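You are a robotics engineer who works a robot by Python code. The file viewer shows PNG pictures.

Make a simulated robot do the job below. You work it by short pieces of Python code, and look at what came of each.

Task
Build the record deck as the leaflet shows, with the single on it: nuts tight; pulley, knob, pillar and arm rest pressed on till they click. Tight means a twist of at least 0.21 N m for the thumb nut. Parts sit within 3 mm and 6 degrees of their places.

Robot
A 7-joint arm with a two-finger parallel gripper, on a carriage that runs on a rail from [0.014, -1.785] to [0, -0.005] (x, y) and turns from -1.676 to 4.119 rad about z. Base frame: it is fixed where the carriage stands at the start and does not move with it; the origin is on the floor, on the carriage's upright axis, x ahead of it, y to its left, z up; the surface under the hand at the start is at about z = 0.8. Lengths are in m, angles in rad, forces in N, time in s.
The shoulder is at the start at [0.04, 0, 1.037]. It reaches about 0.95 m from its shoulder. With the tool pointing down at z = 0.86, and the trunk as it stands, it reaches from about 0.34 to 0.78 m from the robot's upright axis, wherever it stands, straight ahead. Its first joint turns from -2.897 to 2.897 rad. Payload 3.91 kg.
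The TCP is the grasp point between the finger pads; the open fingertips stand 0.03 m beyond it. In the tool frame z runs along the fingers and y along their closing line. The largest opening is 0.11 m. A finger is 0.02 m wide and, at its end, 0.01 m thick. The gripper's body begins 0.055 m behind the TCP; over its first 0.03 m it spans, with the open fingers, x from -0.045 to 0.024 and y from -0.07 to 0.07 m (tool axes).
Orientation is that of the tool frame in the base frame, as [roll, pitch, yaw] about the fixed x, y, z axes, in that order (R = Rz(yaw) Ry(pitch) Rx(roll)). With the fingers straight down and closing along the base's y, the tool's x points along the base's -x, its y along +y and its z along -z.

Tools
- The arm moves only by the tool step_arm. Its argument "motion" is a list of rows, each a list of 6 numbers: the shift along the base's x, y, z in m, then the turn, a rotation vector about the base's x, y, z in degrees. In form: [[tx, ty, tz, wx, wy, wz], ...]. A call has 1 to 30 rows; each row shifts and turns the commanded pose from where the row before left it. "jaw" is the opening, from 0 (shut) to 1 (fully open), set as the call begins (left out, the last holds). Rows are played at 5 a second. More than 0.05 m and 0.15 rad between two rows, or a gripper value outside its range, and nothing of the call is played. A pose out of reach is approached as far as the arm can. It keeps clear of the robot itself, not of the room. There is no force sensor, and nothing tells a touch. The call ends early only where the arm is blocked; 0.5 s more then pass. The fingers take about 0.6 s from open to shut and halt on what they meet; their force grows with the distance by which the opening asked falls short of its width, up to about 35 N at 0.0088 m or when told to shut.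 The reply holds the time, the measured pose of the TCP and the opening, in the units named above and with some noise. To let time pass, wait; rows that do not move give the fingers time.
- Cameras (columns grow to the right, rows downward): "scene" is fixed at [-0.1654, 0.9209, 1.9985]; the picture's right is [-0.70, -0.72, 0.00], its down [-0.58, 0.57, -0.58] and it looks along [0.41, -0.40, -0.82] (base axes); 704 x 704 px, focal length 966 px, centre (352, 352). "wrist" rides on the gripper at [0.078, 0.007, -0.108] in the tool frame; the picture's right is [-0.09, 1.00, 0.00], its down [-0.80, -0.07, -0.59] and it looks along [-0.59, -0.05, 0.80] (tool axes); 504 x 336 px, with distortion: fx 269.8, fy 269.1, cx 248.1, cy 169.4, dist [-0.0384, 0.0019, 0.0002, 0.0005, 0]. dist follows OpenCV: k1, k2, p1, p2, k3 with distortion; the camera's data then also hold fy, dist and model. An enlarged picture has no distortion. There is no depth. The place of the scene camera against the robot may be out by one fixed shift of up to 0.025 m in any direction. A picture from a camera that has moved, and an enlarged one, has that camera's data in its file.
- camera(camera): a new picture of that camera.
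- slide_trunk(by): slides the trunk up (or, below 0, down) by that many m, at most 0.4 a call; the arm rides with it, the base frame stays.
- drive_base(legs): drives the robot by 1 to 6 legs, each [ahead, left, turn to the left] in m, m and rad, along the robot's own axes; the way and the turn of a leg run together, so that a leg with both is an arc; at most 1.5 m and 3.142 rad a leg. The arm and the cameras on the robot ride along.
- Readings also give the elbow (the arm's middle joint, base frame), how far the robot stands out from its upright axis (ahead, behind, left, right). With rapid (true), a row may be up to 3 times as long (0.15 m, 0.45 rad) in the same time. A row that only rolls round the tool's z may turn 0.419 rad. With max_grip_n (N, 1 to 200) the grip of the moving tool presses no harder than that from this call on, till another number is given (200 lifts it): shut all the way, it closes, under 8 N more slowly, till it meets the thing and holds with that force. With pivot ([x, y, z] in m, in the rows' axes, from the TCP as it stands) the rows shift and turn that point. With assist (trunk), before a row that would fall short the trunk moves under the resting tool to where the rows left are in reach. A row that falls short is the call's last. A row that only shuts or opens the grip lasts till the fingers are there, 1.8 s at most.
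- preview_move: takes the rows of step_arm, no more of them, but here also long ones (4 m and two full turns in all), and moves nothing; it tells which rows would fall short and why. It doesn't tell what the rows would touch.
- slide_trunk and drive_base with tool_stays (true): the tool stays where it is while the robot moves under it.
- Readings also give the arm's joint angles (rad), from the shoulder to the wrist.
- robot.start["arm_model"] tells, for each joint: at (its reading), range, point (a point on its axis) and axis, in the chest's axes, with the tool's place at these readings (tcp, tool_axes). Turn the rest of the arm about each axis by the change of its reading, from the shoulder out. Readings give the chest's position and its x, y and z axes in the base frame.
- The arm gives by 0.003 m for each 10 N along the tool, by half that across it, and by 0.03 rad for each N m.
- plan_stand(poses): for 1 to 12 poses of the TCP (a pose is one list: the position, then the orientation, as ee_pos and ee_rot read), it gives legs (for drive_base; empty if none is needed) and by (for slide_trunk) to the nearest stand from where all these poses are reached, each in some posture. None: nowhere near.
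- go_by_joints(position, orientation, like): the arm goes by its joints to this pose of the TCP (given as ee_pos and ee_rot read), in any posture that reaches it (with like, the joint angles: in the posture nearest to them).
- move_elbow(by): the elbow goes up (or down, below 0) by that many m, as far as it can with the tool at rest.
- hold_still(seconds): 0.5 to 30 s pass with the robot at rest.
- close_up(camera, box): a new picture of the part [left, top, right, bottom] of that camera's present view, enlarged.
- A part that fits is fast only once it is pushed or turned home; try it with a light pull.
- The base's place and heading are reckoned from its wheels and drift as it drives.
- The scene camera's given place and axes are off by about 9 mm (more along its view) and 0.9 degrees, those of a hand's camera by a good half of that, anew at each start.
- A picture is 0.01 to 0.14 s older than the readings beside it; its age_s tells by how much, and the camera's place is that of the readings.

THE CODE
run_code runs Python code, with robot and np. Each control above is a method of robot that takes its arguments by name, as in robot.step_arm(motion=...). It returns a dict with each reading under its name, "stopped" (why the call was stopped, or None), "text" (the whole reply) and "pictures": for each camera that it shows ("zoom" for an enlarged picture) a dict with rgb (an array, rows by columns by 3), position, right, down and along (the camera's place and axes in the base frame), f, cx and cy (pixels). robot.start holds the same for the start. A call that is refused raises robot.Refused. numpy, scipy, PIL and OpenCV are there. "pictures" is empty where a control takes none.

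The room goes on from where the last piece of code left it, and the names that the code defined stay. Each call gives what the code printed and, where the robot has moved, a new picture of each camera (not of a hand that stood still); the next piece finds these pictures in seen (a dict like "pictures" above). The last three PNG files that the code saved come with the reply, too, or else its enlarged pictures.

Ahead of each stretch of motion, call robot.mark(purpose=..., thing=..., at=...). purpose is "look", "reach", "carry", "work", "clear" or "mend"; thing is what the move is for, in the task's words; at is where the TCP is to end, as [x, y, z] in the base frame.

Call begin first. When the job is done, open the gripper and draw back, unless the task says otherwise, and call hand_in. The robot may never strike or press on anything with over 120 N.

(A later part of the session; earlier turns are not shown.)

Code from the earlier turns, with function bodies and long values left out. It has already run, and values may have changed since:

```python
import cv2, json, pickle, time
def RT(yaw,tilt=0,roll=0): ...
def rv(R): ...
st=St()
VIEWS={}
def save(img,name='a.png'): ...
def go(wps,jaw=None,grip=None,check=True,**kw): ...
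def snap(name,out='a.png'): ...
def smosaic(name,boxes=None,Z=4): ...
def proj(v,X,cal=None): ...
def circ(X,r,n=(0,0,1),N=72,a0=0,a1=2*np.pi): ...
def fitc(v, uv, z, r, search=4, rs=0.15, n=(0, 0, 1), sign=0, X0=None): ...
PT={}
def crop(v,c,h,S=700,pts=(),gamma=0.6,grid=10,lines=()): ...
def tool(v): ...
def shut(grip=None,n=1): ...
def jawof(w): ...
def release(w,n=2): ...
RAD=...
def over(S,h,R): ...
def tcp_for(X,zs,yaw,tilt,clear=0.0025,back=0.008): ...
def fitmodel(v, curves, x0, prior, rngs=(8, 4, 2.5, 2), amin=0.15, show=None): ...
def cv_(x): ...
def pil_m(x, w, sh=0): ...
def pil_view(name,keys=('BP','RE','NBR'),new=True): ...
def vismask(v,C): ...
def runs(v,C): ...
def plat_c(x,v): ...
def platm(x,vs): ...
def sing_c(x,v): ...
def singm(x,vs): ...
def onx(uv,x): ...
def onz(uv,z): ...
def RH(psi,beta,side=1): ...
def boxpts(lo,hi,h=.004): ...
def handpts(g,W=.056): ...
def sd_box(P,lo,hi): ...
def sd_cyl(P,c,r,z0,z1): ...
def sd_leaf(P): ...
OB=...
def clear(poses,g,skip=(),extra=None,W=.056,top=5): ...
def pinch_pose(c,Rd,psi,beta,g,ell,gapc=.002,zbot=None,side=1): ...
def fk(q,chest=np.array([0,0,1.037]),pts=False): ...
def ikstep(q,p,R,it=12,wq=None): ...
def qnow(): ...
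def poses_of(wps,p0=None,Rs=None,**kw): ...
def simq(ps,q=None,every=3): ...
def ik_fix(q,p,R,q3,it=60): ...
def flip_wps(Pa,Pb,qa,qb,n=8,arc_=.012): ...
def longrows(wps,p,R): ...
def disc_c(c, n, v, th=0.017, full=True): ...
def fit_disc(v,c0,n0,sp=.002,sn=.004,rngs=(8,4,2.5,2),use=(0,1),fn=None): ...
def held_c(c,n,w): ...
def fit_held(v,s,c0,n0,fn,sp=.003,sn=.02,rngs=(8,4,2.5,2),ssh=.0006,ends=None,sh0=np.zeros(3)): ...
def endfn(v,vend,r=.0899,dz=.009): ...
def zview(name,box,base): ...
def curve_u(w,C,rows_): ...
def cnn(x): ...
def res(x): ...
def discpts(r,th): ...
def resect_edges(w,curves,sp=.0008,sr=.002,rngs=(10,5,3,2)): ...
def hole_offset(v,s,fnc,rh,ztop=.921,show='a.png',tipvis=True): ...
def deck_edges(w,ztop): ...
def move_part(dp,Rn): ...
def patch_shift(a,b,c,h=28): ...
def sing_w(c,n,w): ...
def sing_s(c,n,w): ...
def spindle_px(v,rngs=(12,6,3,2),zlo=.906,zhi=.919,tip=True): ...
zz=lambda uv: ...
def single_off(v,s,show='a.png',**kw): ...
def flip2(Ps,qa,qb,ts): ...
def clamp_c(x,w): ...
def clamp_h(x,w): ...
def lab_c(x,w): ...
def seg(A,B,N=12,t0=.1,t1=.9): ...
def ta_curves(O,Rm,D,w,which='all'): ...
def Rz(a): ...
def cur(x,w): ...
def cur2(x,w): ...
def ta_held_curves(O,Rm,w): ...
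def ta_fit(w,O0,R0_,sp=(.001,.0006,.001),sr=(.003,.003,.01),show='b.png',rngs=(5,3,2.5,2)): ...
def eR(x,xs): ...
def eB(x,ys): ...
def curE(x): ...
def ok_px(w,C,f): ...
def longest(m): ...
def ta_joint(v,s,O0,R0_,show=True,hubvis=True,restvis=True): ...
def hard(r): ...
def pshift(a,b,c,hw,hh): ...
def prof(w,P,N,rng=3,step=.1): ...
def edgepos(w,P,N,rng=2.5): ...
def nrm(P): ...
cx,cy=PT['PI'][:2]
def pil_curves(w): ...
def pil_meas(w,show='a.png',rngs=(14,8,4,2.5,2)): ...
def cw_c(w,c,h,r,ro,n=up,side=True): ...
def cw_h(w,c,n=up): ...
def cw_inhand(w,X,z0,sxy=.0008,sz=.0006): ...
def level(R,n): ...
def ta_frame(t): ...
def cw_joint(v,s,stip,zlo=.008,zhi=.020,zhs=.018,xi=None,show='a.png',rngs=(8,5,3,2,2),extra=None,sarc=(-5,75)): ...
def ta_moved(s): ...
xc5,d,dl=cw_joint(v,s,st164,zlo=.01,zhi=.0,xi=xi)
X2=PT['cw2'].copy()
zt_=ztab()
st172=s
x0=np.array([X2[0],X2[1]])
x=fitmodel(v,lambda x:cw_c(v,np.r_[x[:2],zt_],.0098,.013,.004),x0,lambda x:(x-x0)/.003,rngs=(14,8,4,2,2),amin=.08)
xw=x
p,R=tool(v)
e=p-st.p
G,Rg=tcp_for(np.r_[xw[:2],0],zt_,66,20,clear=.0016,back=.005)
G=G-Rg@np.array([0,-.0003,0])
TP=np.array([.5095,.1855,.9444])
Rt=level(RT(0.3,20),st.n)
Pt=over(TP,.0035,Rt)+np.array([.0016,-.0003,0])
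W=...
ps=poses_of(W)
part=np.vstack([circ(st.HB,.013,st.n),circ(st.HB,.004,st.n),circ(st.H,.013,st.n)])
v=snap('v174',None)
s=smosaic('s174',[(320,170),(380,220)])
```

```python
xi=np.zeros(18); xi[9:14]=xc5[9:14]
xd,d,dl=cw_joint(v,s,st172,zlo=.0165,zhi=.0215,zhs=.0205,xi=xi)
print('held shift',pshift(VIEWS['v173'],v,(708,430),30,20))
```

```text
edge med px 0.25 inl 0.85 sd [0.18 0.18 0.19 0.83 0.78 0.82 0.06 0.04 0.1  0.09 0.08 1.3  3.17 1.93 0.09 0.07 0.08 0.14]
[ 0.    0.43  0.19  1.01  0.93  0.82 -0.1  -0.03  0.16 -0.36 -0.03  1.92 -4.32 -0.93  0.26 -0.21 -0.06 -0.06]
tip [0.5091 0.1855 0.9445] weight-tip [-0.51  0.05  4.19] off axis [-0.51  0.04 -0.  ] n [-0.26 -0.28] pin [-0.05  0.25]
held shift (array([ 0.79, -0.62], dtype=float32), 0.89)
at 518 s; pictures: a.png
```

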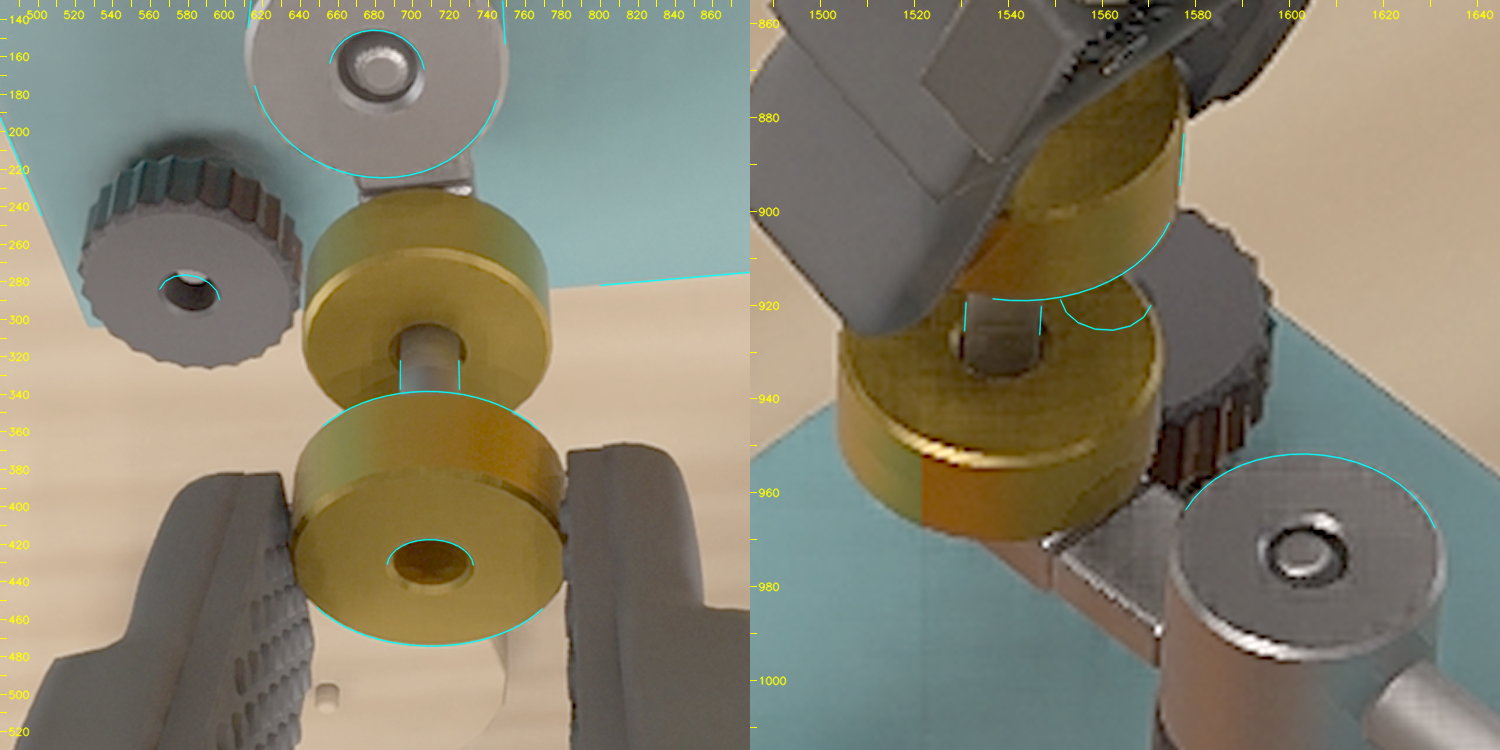

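```python
r=go([(st.p+np.array([.0006,-.0001,-.0025]),Rt),(st.p+np.array([.0006,-.0001,-.0080]),Rt)],v=.002,blend=.0005)
v=snap('v175',None); s=smosaic('s175',[(320,170),(380,220)])
ta_moved(s)
xi=xd.copy(); xi[:6]*=.5
xd2,d,dl=cw_joint(v,s,st172,zlo=.01,zhi=.0,xi=xi)
print('held shift',pshift(VIEWS['v174'],v,(708,440),45,28))
```

```text
t 519.9 cmd [0.5047 0.1854 0.9719] cam-cmd [-0.7  1.3 -0.2] ee-cmd [-1.1  1.4  0.2] rot [ 3.6 -4.9 -6.9] gap 0.0247 q [-1.299, 0.515, -1.054, 2.042, 0.628, 0.557, -0.11] chest 1.0371
hub (array([-1.88,  0.51], dtype=float32), 0.788) saddle (array([-0.21, -1.62], dtype=float32), 0.994) rest (array([ 0.  , -0.02], dtype=float32), 0.997)
edge med px 0.29 inl 0.84 sd [0.2  0.2  0.22 0.95 0.8  0.89 0.06 0.04 0.11 0.1  0.1  2.24 3.3  1.94 0.11 0.09 0.16 0.19]
[-0.56  0.02  0.15  2.    0.04  0.81 -0.1  -0.05  0.19  0.17  0.58 -3.25  0.27 -1.32  0.44 -0.28 -0.56 -0.04]
tip [0.5091 0.1858 0.9445] weight-tip [ 1.64  0.94 -4.78] off axis [1.63 0.94 0.  ] n [-0.28 -0.32] pin [-0.08 -0.02]
held shift (array([-0.15,  0.03], dtype=float32), 0.997)
at 520 s; pictures: scene, wrist, a.png
```

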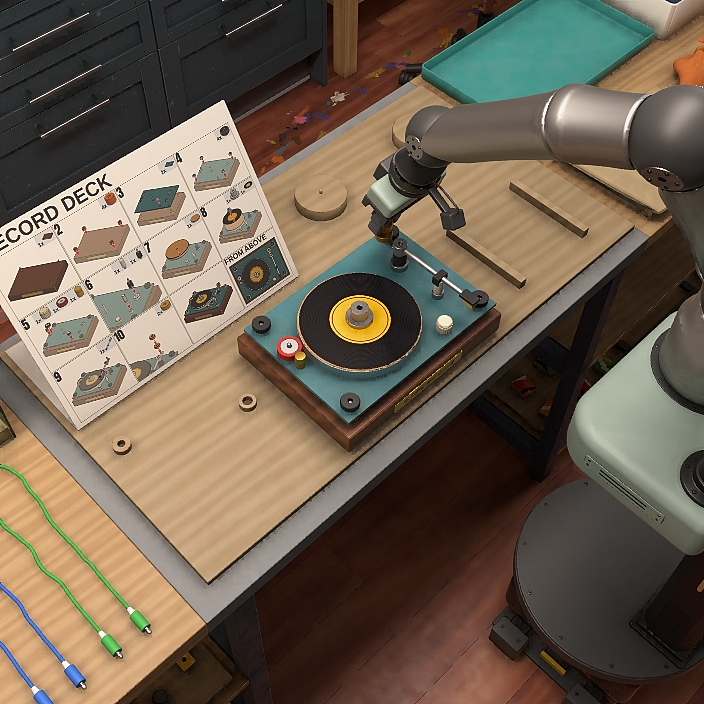

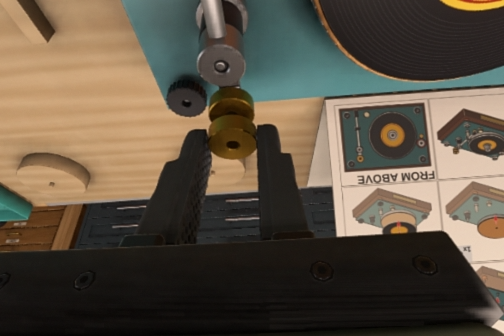

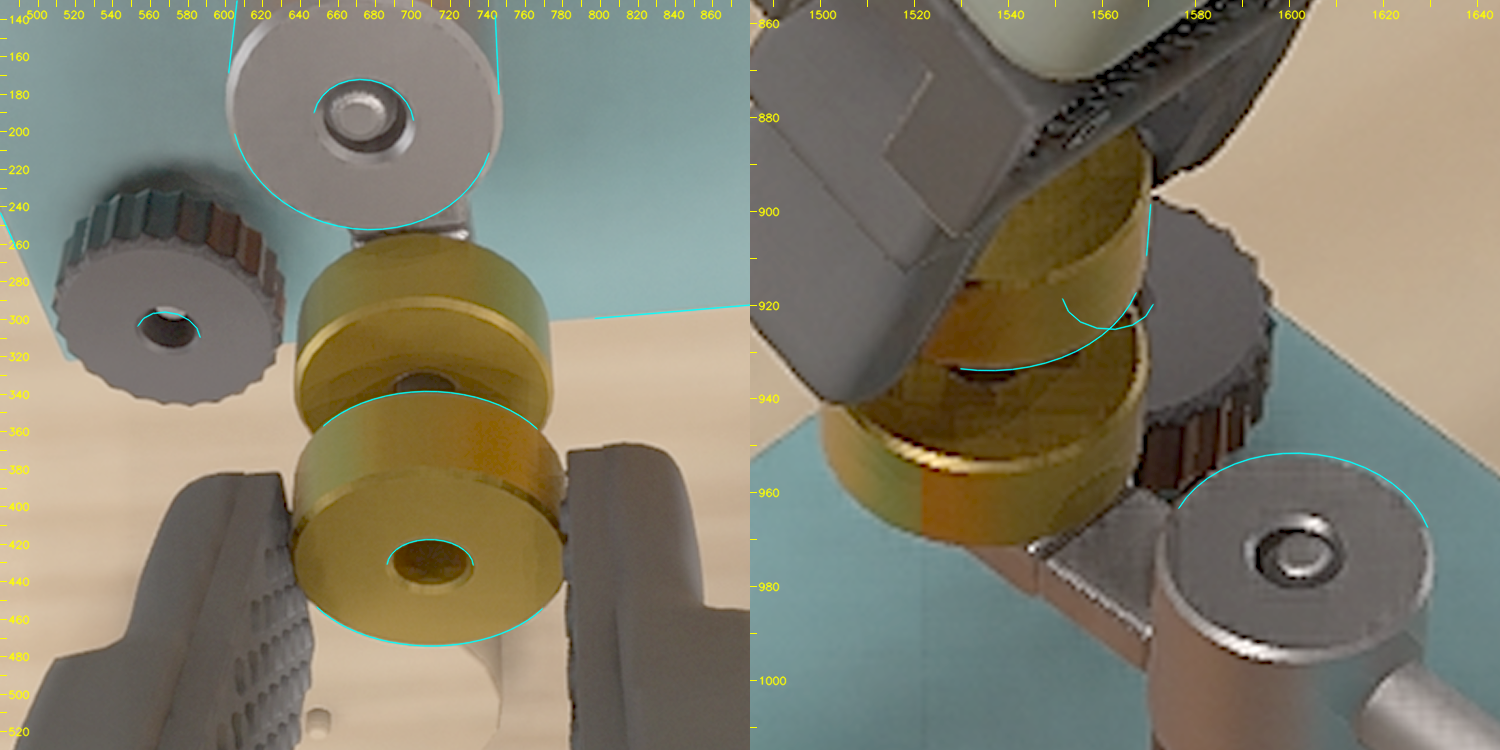

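```python
r=go([(st.p+np.array([-.0013,-.0009,-.001]),Rt),(st.p+np.array([-.0014,-.0010,-.0082]),Rt)],v=.002,blend=.0005)
v=snap('v176',None); s=smosaic('s176',[(320,170),(380,220)])
ta_moved(s)
xi=xd.copy(); xi[:6]*=.5
xd3,d,dl=cw_joint(v,s,st172,zlo=.01,zhi=.0,xi=xi,rngs=(12,8,5,3,2,2))
print('held shift',pshift(VIEWS['v174'],v,(708,465),45,12))
```

```text
t 521.4 cmd [0.5033 0.1844 0.9637] cam-cmd [-0.9 -0.2  1.2] ee-cmd [-1.5  0.8  0.8] rot [ 4.2 -3.5 -7.1] gap 0.0247 q [-1.285, 0.517, -1.037, 2.058, 0.641, 0.536, -0.122] chest 1.0371
hub (array([-0.38,  0.22], dtype=float32), 0.922) saddle (array([-1.44,  0.89], dtype=float32), 0.994) rest (array([-0.02, -0.02], dtype=float32), 0.997)
edge med px 0.25 inl 0.87 sd [0.2  0.18 0.18 0.88 0.79 0.9  0.06 0.04 0.1  0.1  0.08 1.92 2.98 1.87 0.1  0.08 0.09 0.15]
[-0.67  0.9   0.1   1.31  0.02  1.12 -0.04 -0.05  0.08 -0.1   0.14 -1.52 -1.29 -1.14  0.37 -0.09 -0.14 -0.05]
tip [0.5093 0.1855 0.9445] weight-tip [ -0.35  -0.36 -11.49] off axis [-0.37 -0.34  0.  ] n [-0.2  -0.31] pin [-0.07  0.07]
held shift (array([-3.87, -0.49], dtype=float32), 0.842)
at 521 s; pictures: scene, wrist, a.png
```

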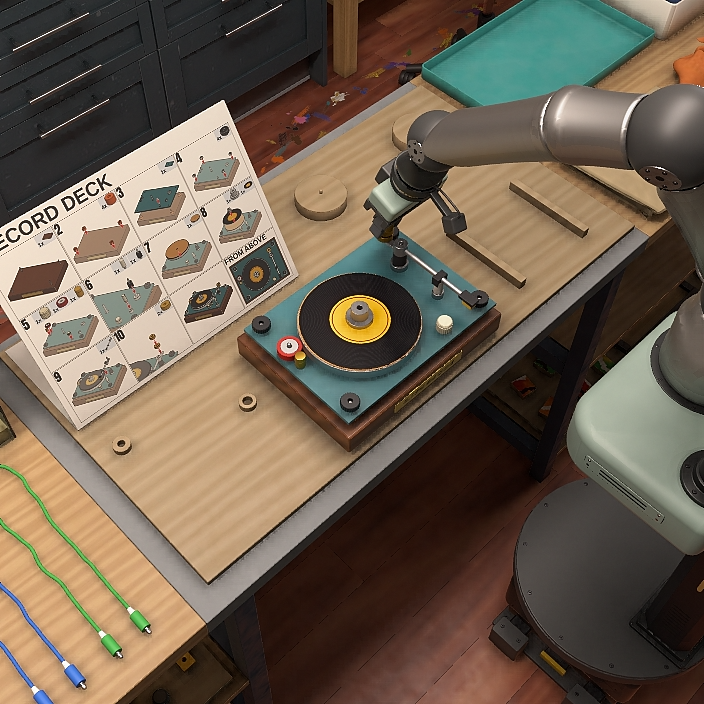

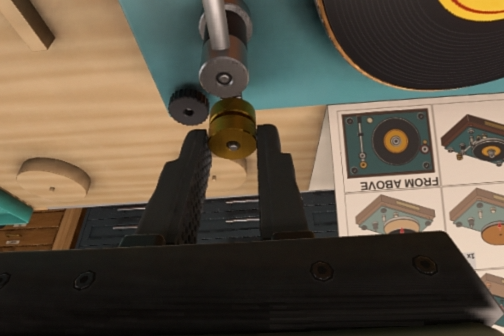

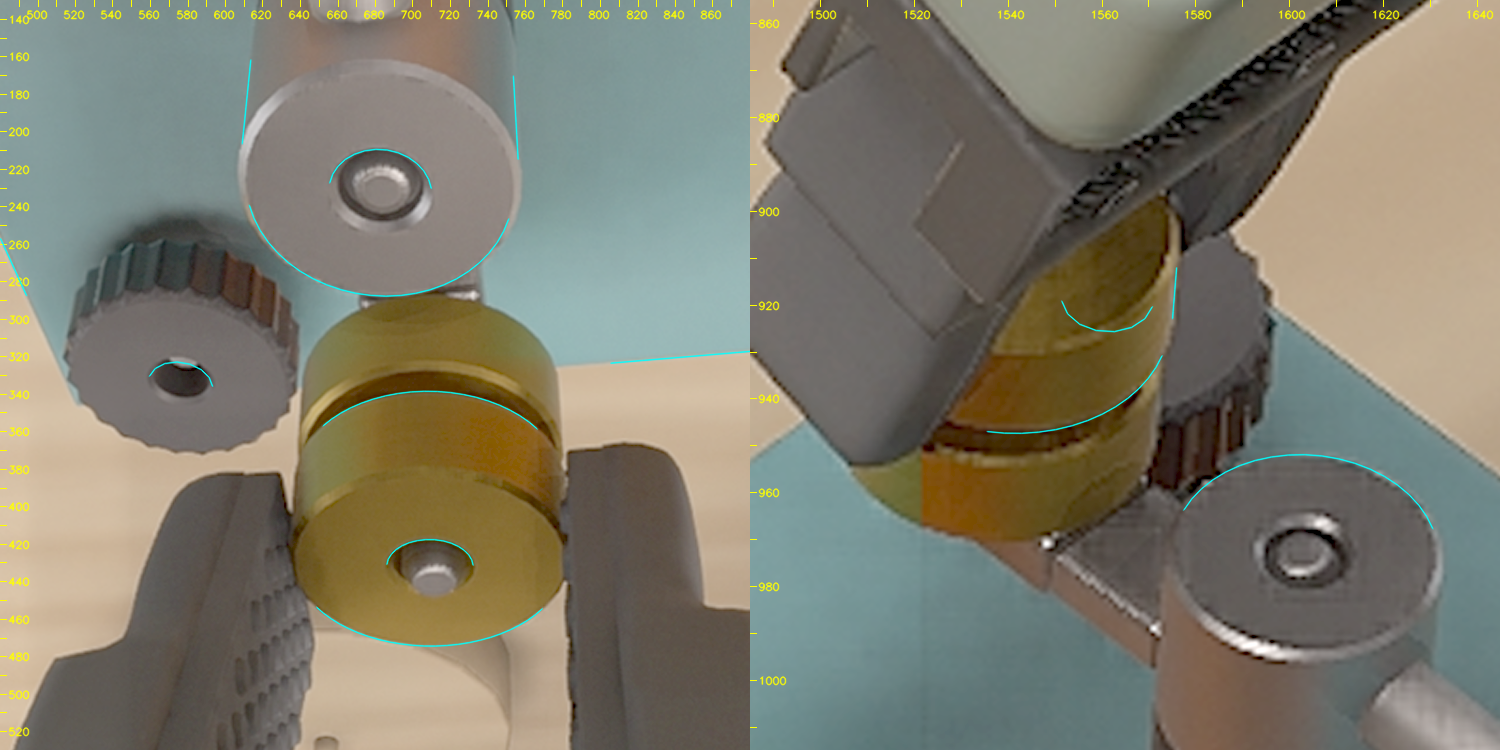

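```python
r=go([(st.p+np.array([.0002,.0002,-.0023]),Rt)],v=.002)
robot.mark(purpose='clear',thing='counterweight',at=[float(a) for a in st.p+np.array([-.02,0,.12])])
r=release(.045); print(r['finger_gap'])
v=snap('v177',None); s=smosaic('s177',[(320,170),(380,220)])
ta_moved(s)
save(np.hstack([crop(v,(700,340),200,S=750,gamma=.45),crop(s,(1660,1020),170,S=750,gamma=.55)]),'a.png')
```

```text
t 522.1 cmd [0.5035 0.1846 0.9614] cam-cmd [-0.9  0.5  1.1] ee-cmd [-2.2  1.2  0.6] rot [ 2.  -4.5 -7.7] gap 0.0247 q [-1.276, 0.52, -1.026, 2.059, 0.646, 0.529, -0.129] chest 1.0371
0.0447
hub (array([-0.42,  0.24], dtype=float32), 0.853) saddle (array([-1.54,  0.66], dtype=float32), 0.998) rest (array([-0.01, -0.01], dtype=float32), 0.997)
at 523 s; pictures: scene, wrist, a.png
```

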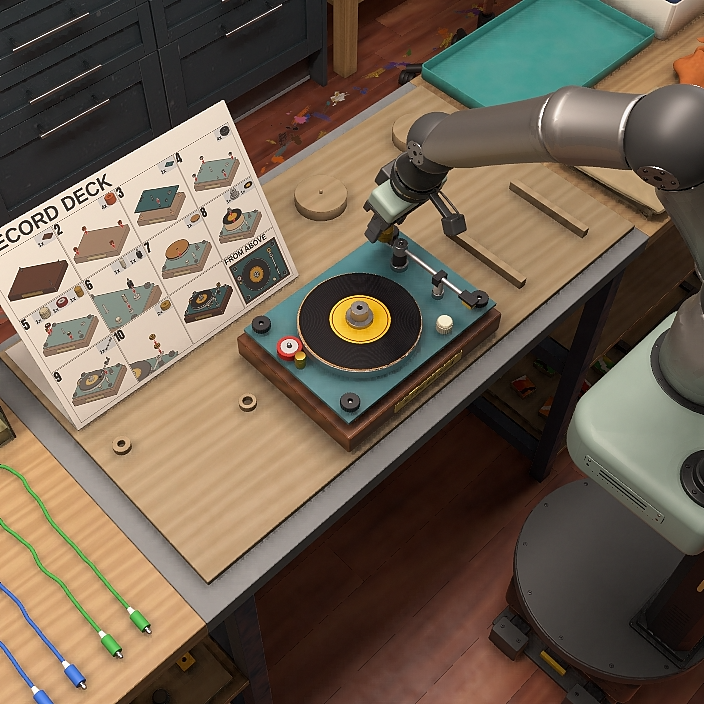

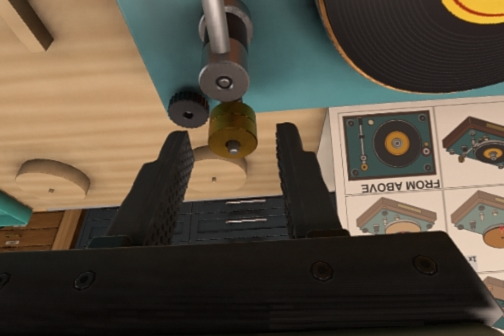

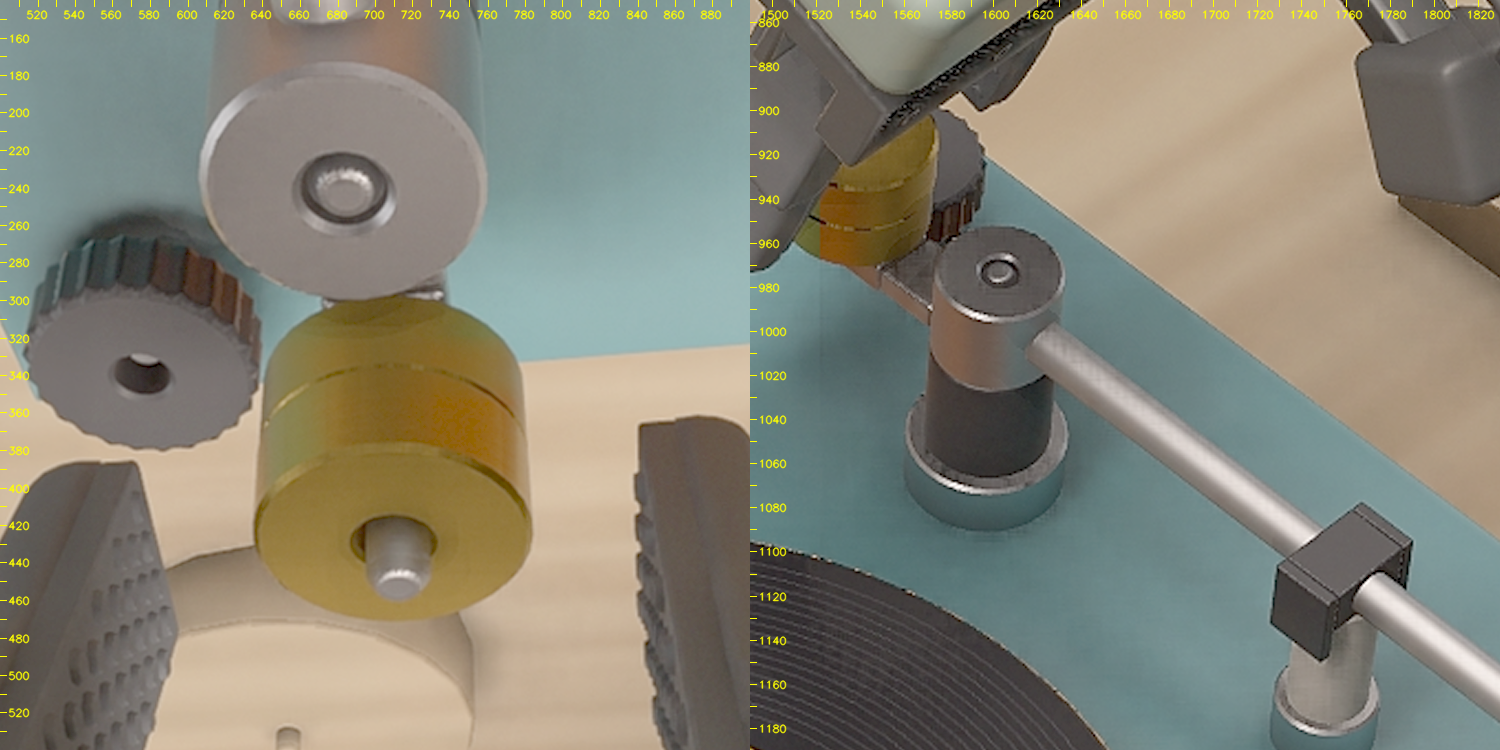

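```python
OB['w1']=(sd_cyl,TP[:2],.013,.914,.940)
Pe=np.array([.385,.22,1.11]); Re=RT(0,0)
W=[(st.p+np.array([-.012,0,.05]),st.R,.028),(Pe,Re)]
ps=poses_of(W,blend=.03); print(clear(ps,.08,top=5)); q=simq(ps)
robot.mark(purpose='clear',thing='record deck',at=[float(a) for a in Pe])
r=go(W,blend=.03,jaw=jawof(.08))
v=snap('v178')
s=smosaic('s178',[(225,200),(345,200),(225,285),(345,285)])
save(crop(s,(1480,1330),540,S=1400,gamma=.7,grid=100),'b.png')
```

```text
f+/w1 27.8@0, f-/w1 29.1@0, f+/ta_pin 36.7@0, f-/ta_pin 37.8@0, f+/pillar 38.2@0
0 [0.5   0.185 0.976] [-1.31  0.5  -1.07  2.05  0.61  0.56 -0.11] dq 0.04 err 0.0 elbow [0.12 0.18 1.36]
3 [0.439 0.202 1.06 ] [-1.63  0.37 -1.35  1.97  0.38  0.94  0.13] dq 0.18 err 0.0 elbow [0.07 0.15 1.39]
6 [0.385 0.22  1.11 ] [-1.82  0.28 -1.46  1.89  0.3   1.23  0.27] dq 0.03 err 0.0 elbow [0.05 0.12 1.4 ]
t 524.6 cmd [0.385 0.22  1.11 ] cam-cmd [-3.2 -1.3 -0.5] ee-cmd [-4.1 -0.1 -0.3] rot [-0.4 -7.5 -7.4] gap 0.0797 q [-1.866, 0.284, -1.497, 1.906, 0.3, 1.223, 0.276] chest 1.0371
at 525 s; pictures: scene, wrist, a.png, b.png
```

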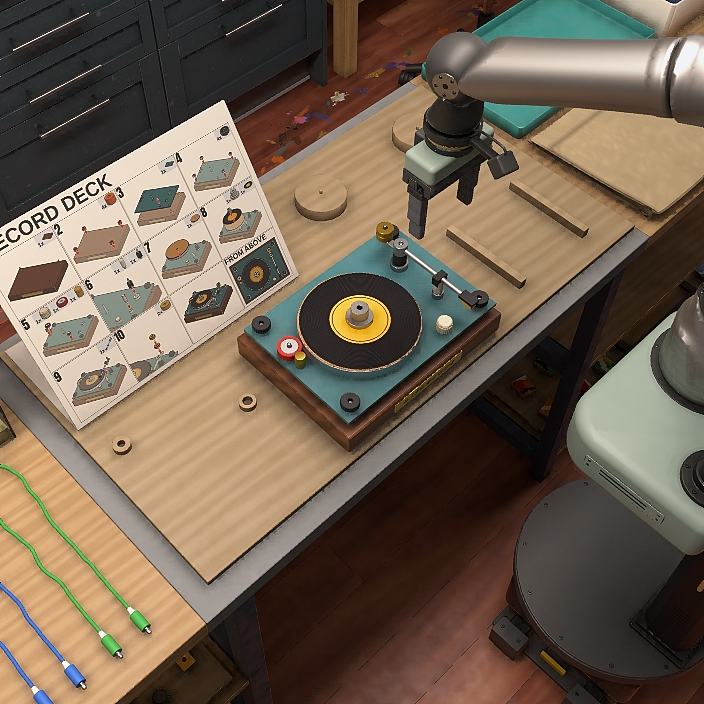

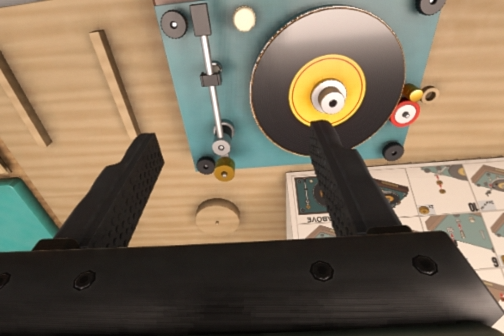

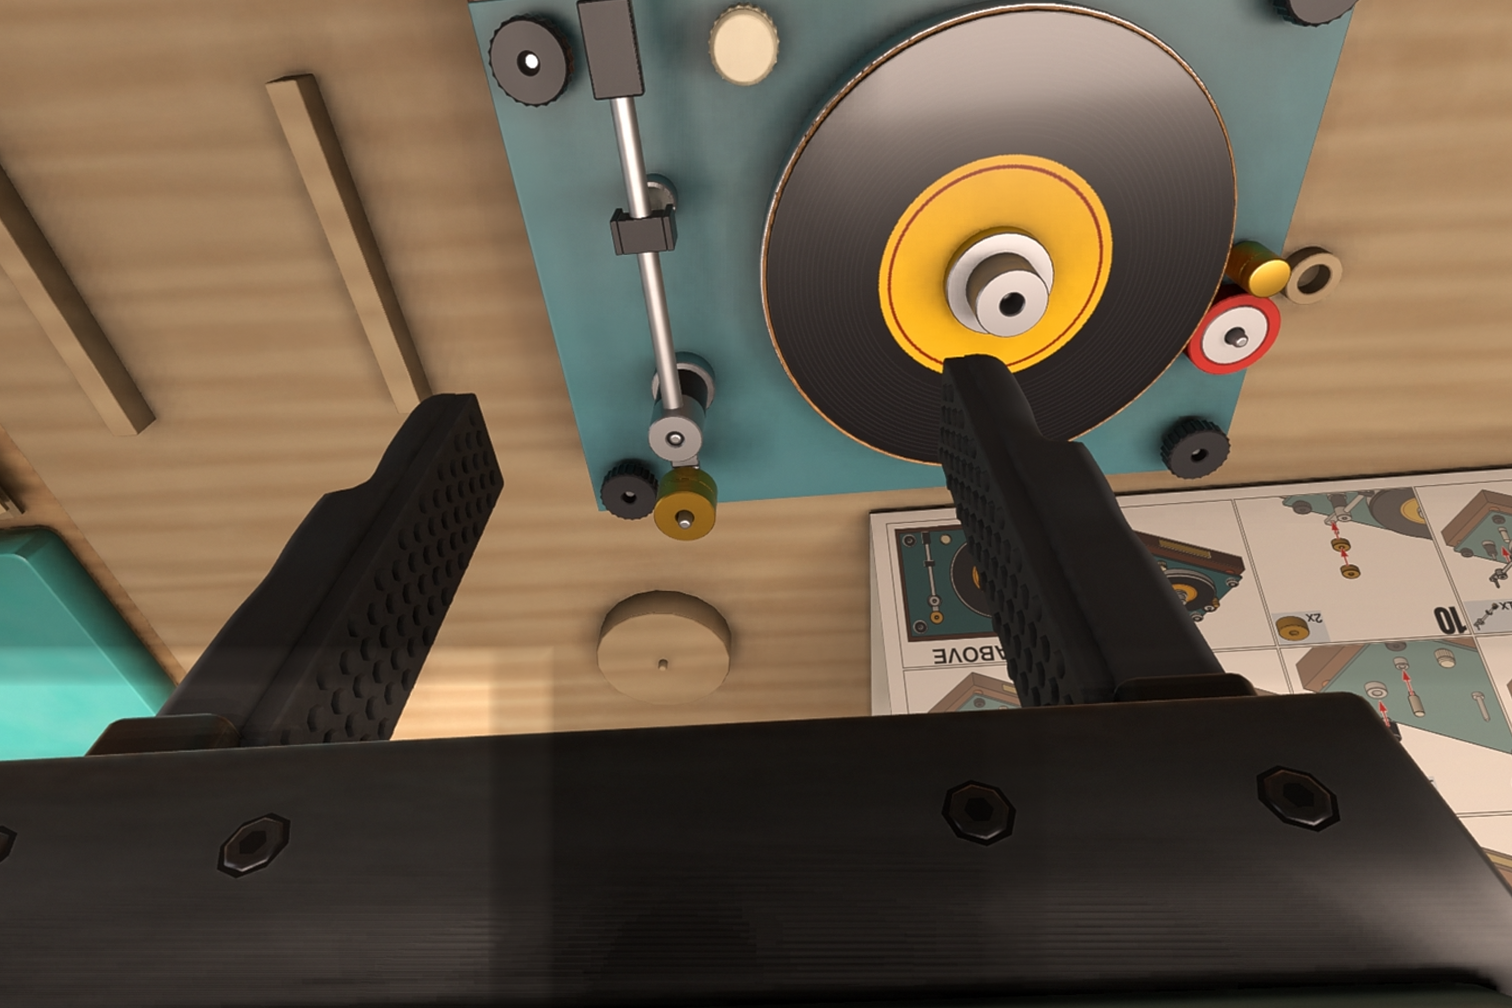

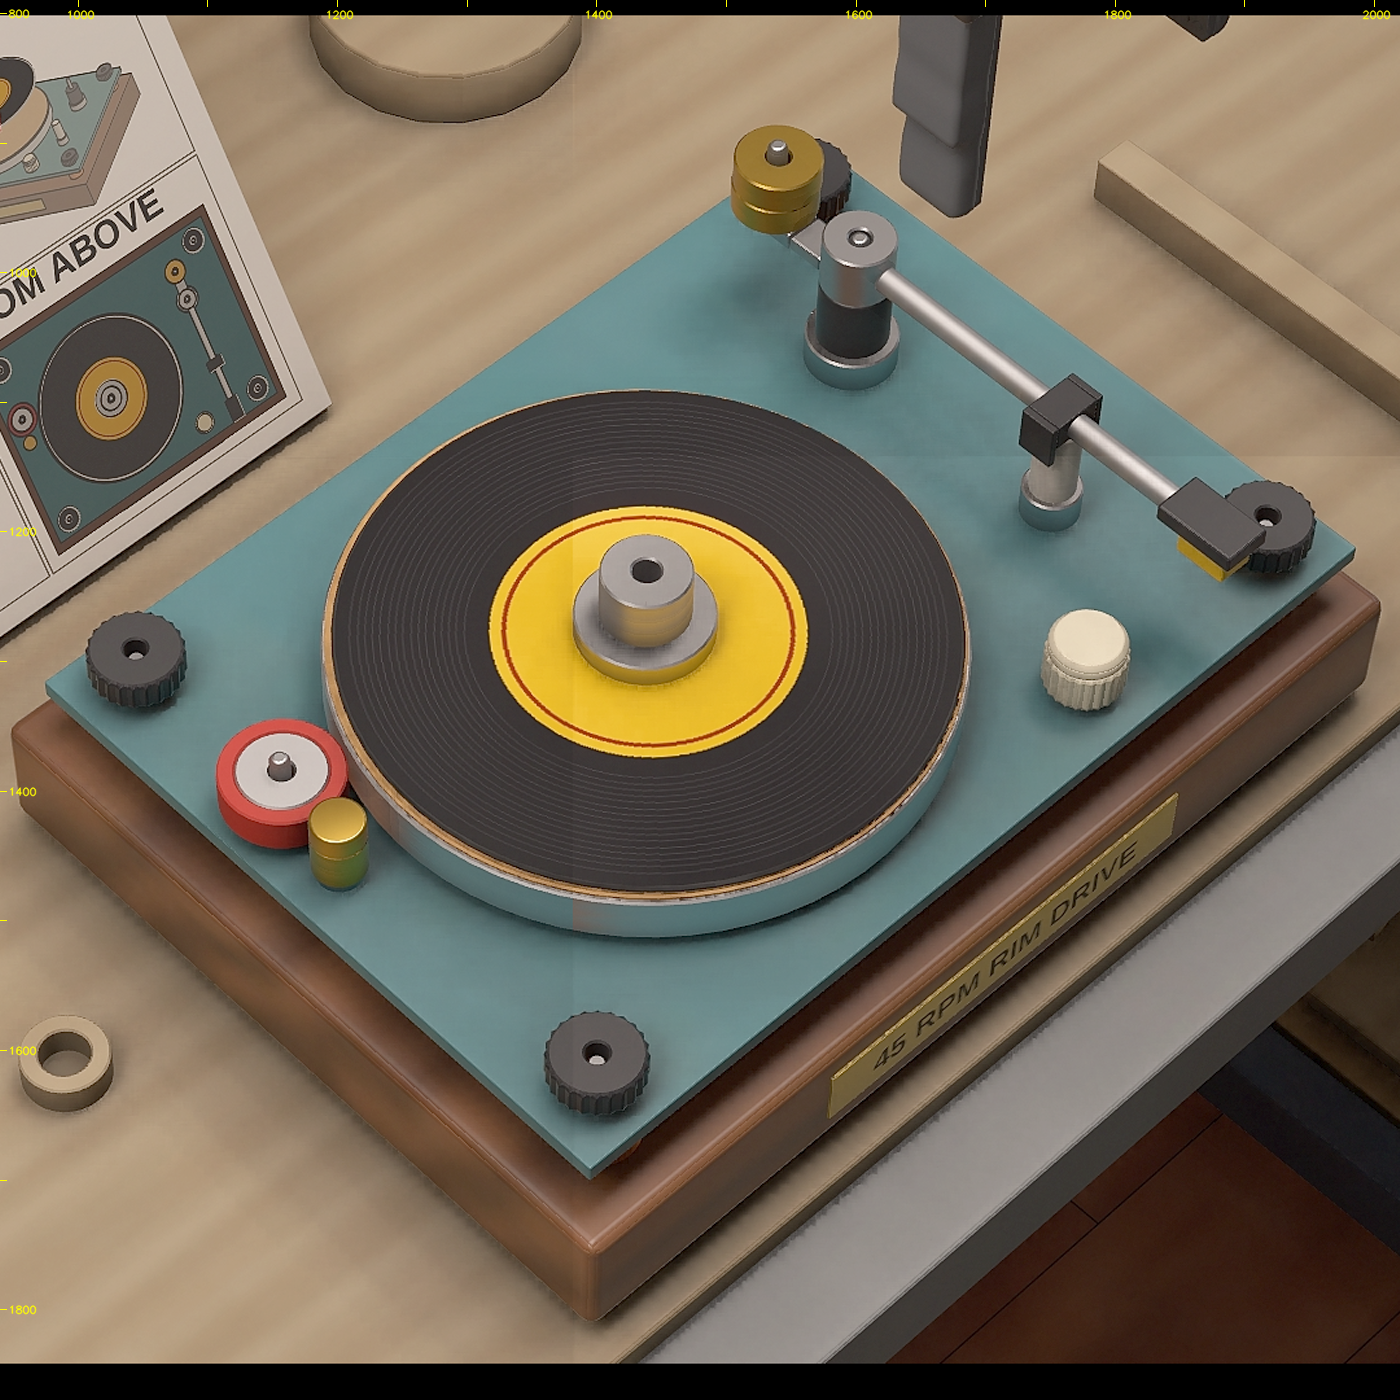

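```python
s151=VIEWS['s151']
for k,X,hw,hh in [('knob',PT['KN'],30,30),('pulley',PT['PU'],24,24),('idler',PT['DpinI'],40,30),('clamp',np.array([.4302,.3138,.925]),45,40),('rest foot',np.array([.3954,.1857,.888]),28,16),('pillar foot',np.array([.4755,.1854,.887]),38,22)]:
    try: print(k,pshift(s151,s,proj(s,X),hw,hh))
    except Exception as ex_: print(k,'n/a')
for k,X,r_ in [('hub top',np.array([cx,cy,.932]),.0105),('weight top',np.array([.5093,.1855,.9398]),.0125),('clamp top',np.array([.4302,.3138,.9308]),.0123),('label',np.array([.4302,.3138,.9046]),.0441)]:
    fs=fitc(s,None,None,r_,X0=X,search=5,rs=.02); print(k,'scene px off',np.round(fs['uv']-proj(s,X),1))
a=robot.start['pictures']['scene']['rgb']; b=robot.camera(camera='scene')['pictures']['scene']['rgb']
save(np.hstack([a,b]),'a.png')
w=VIEWS['v169']; im=w['rgb'][330:760,1000:1512][::-1,::-1]; save(cv2.resize(im,None,fx=2,fy=2,interpolation=cv2.INTER_CUBIC),'b.png')
```

```text
knob (array([2.62, 0.38], dtype=float32), 0.838)
pulley (array([-0.01,  0.02], dtype=float32), 0.999)
idler (array([-0.03, -0.03], dtype=float32), 1.0)
clamp (array([0.01, 0.17], dtype=float32), 0.964)
rest foot (array([-0.38, -0.16], dtype=float32), 0.805)
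pillar foot (array([-0.55, -0.18], dtype=float32), 0.951)
hub top scene px off [-0.3  1.1]
weight top scene px off [1.8 1.7]
clamp top scene px off [-2.3 -0.2]
label scene px off [ 1.8 -1. ]
at 525 s; pictures: a.png, b.png
```

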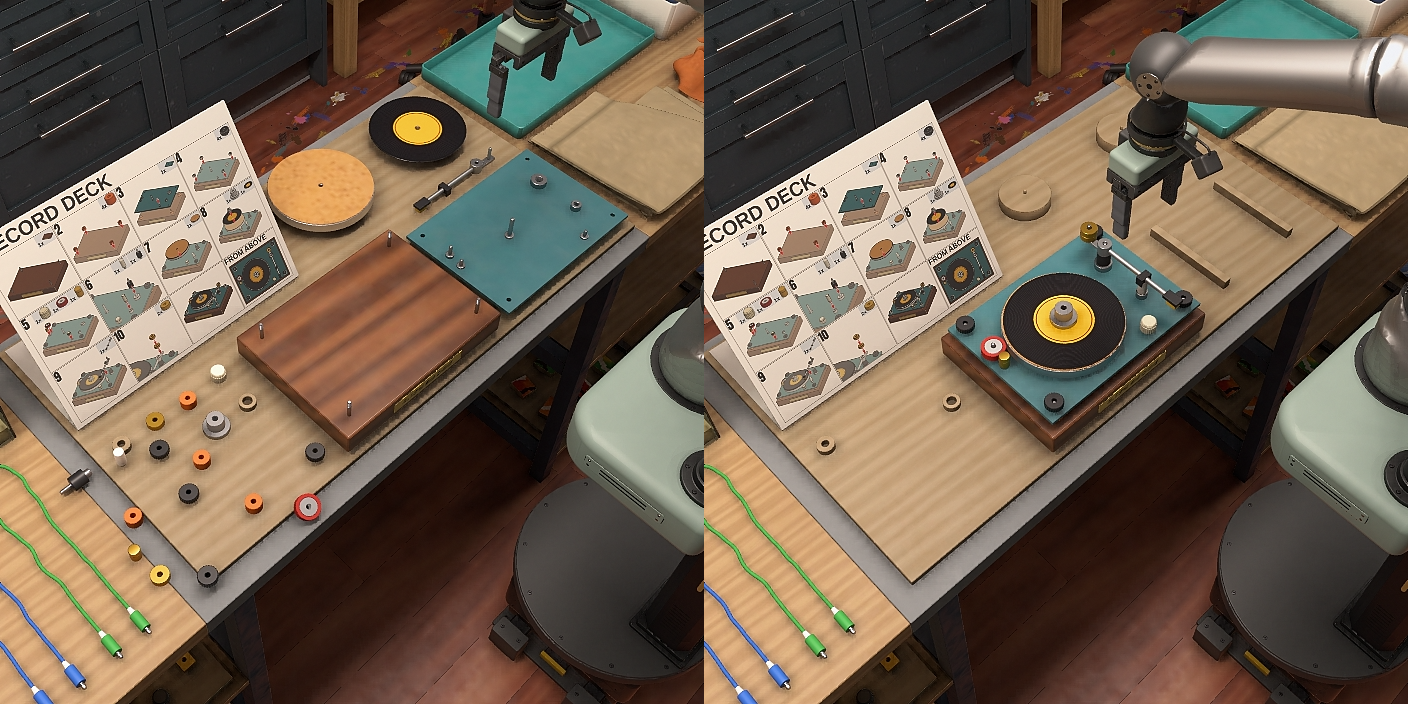

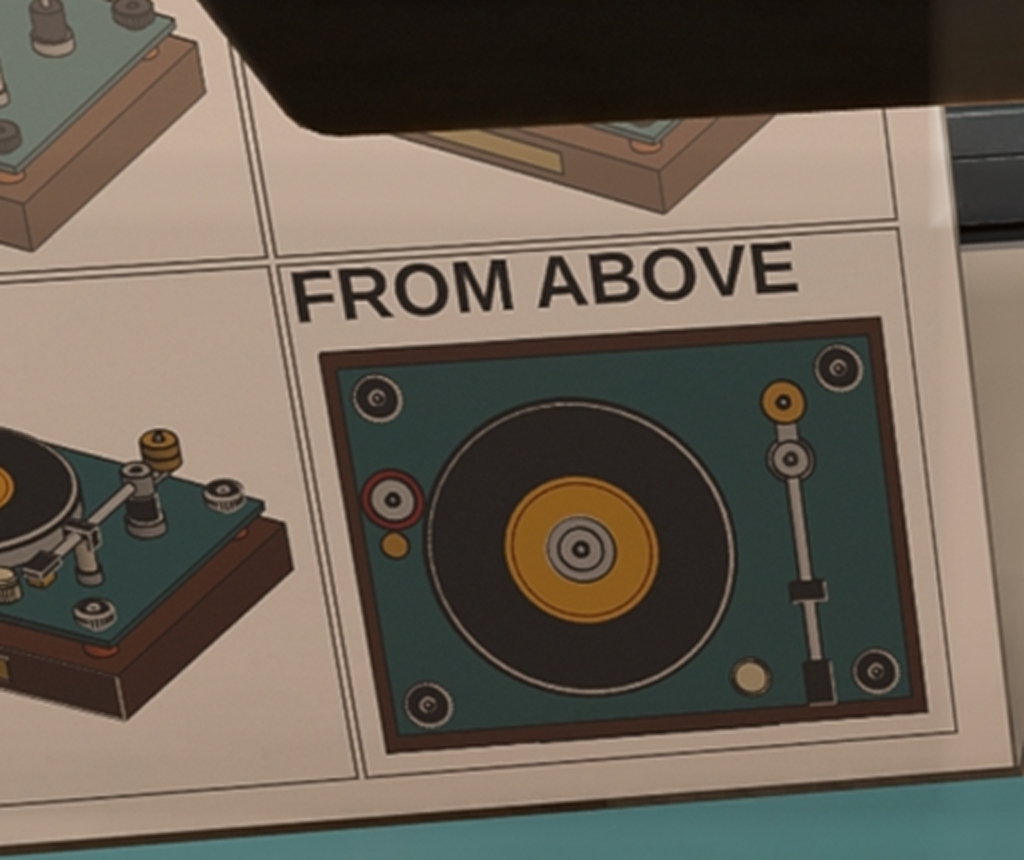

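```python
for nm in ('s144','s151','s178'):
    w=VIEWS[nm]; f=fitc(w,None,None,RAD['KN'],X0=PT['KN'],search=5,rs=.03); print(nm,np.round(f['uv']-proj(w,PT['KN']),2))
save(np.hstack([crop(VIEWS[nm],proj(s,PT['KN'])+(0,12),55,S=500,gamma=.7) for nm in('s151','s178')]),'a.png')
```

```text
s144 [0.2  1.02]
s151 [0.16 1.1 ]
s178 [0.46 1.21]
at 525 s; pictures: a.png
```

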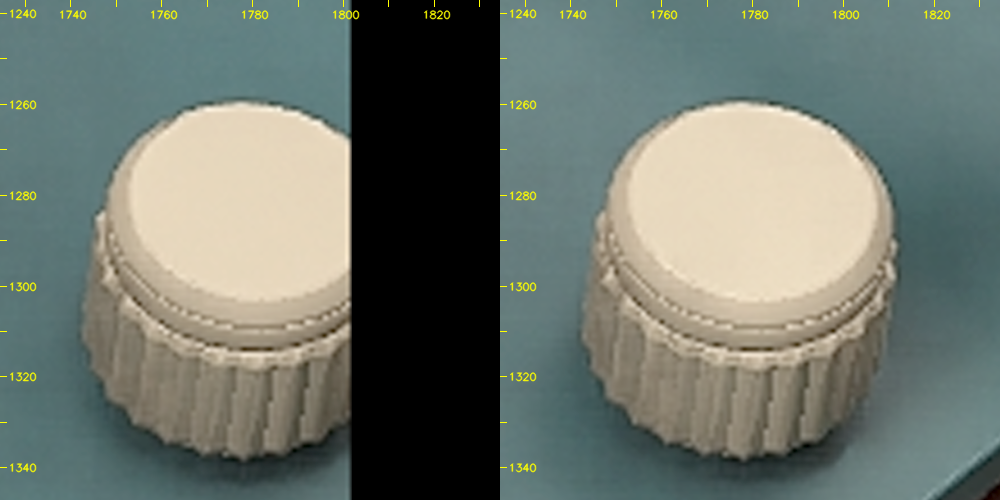

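Request:
hand_in()

```text
Handed in.
```

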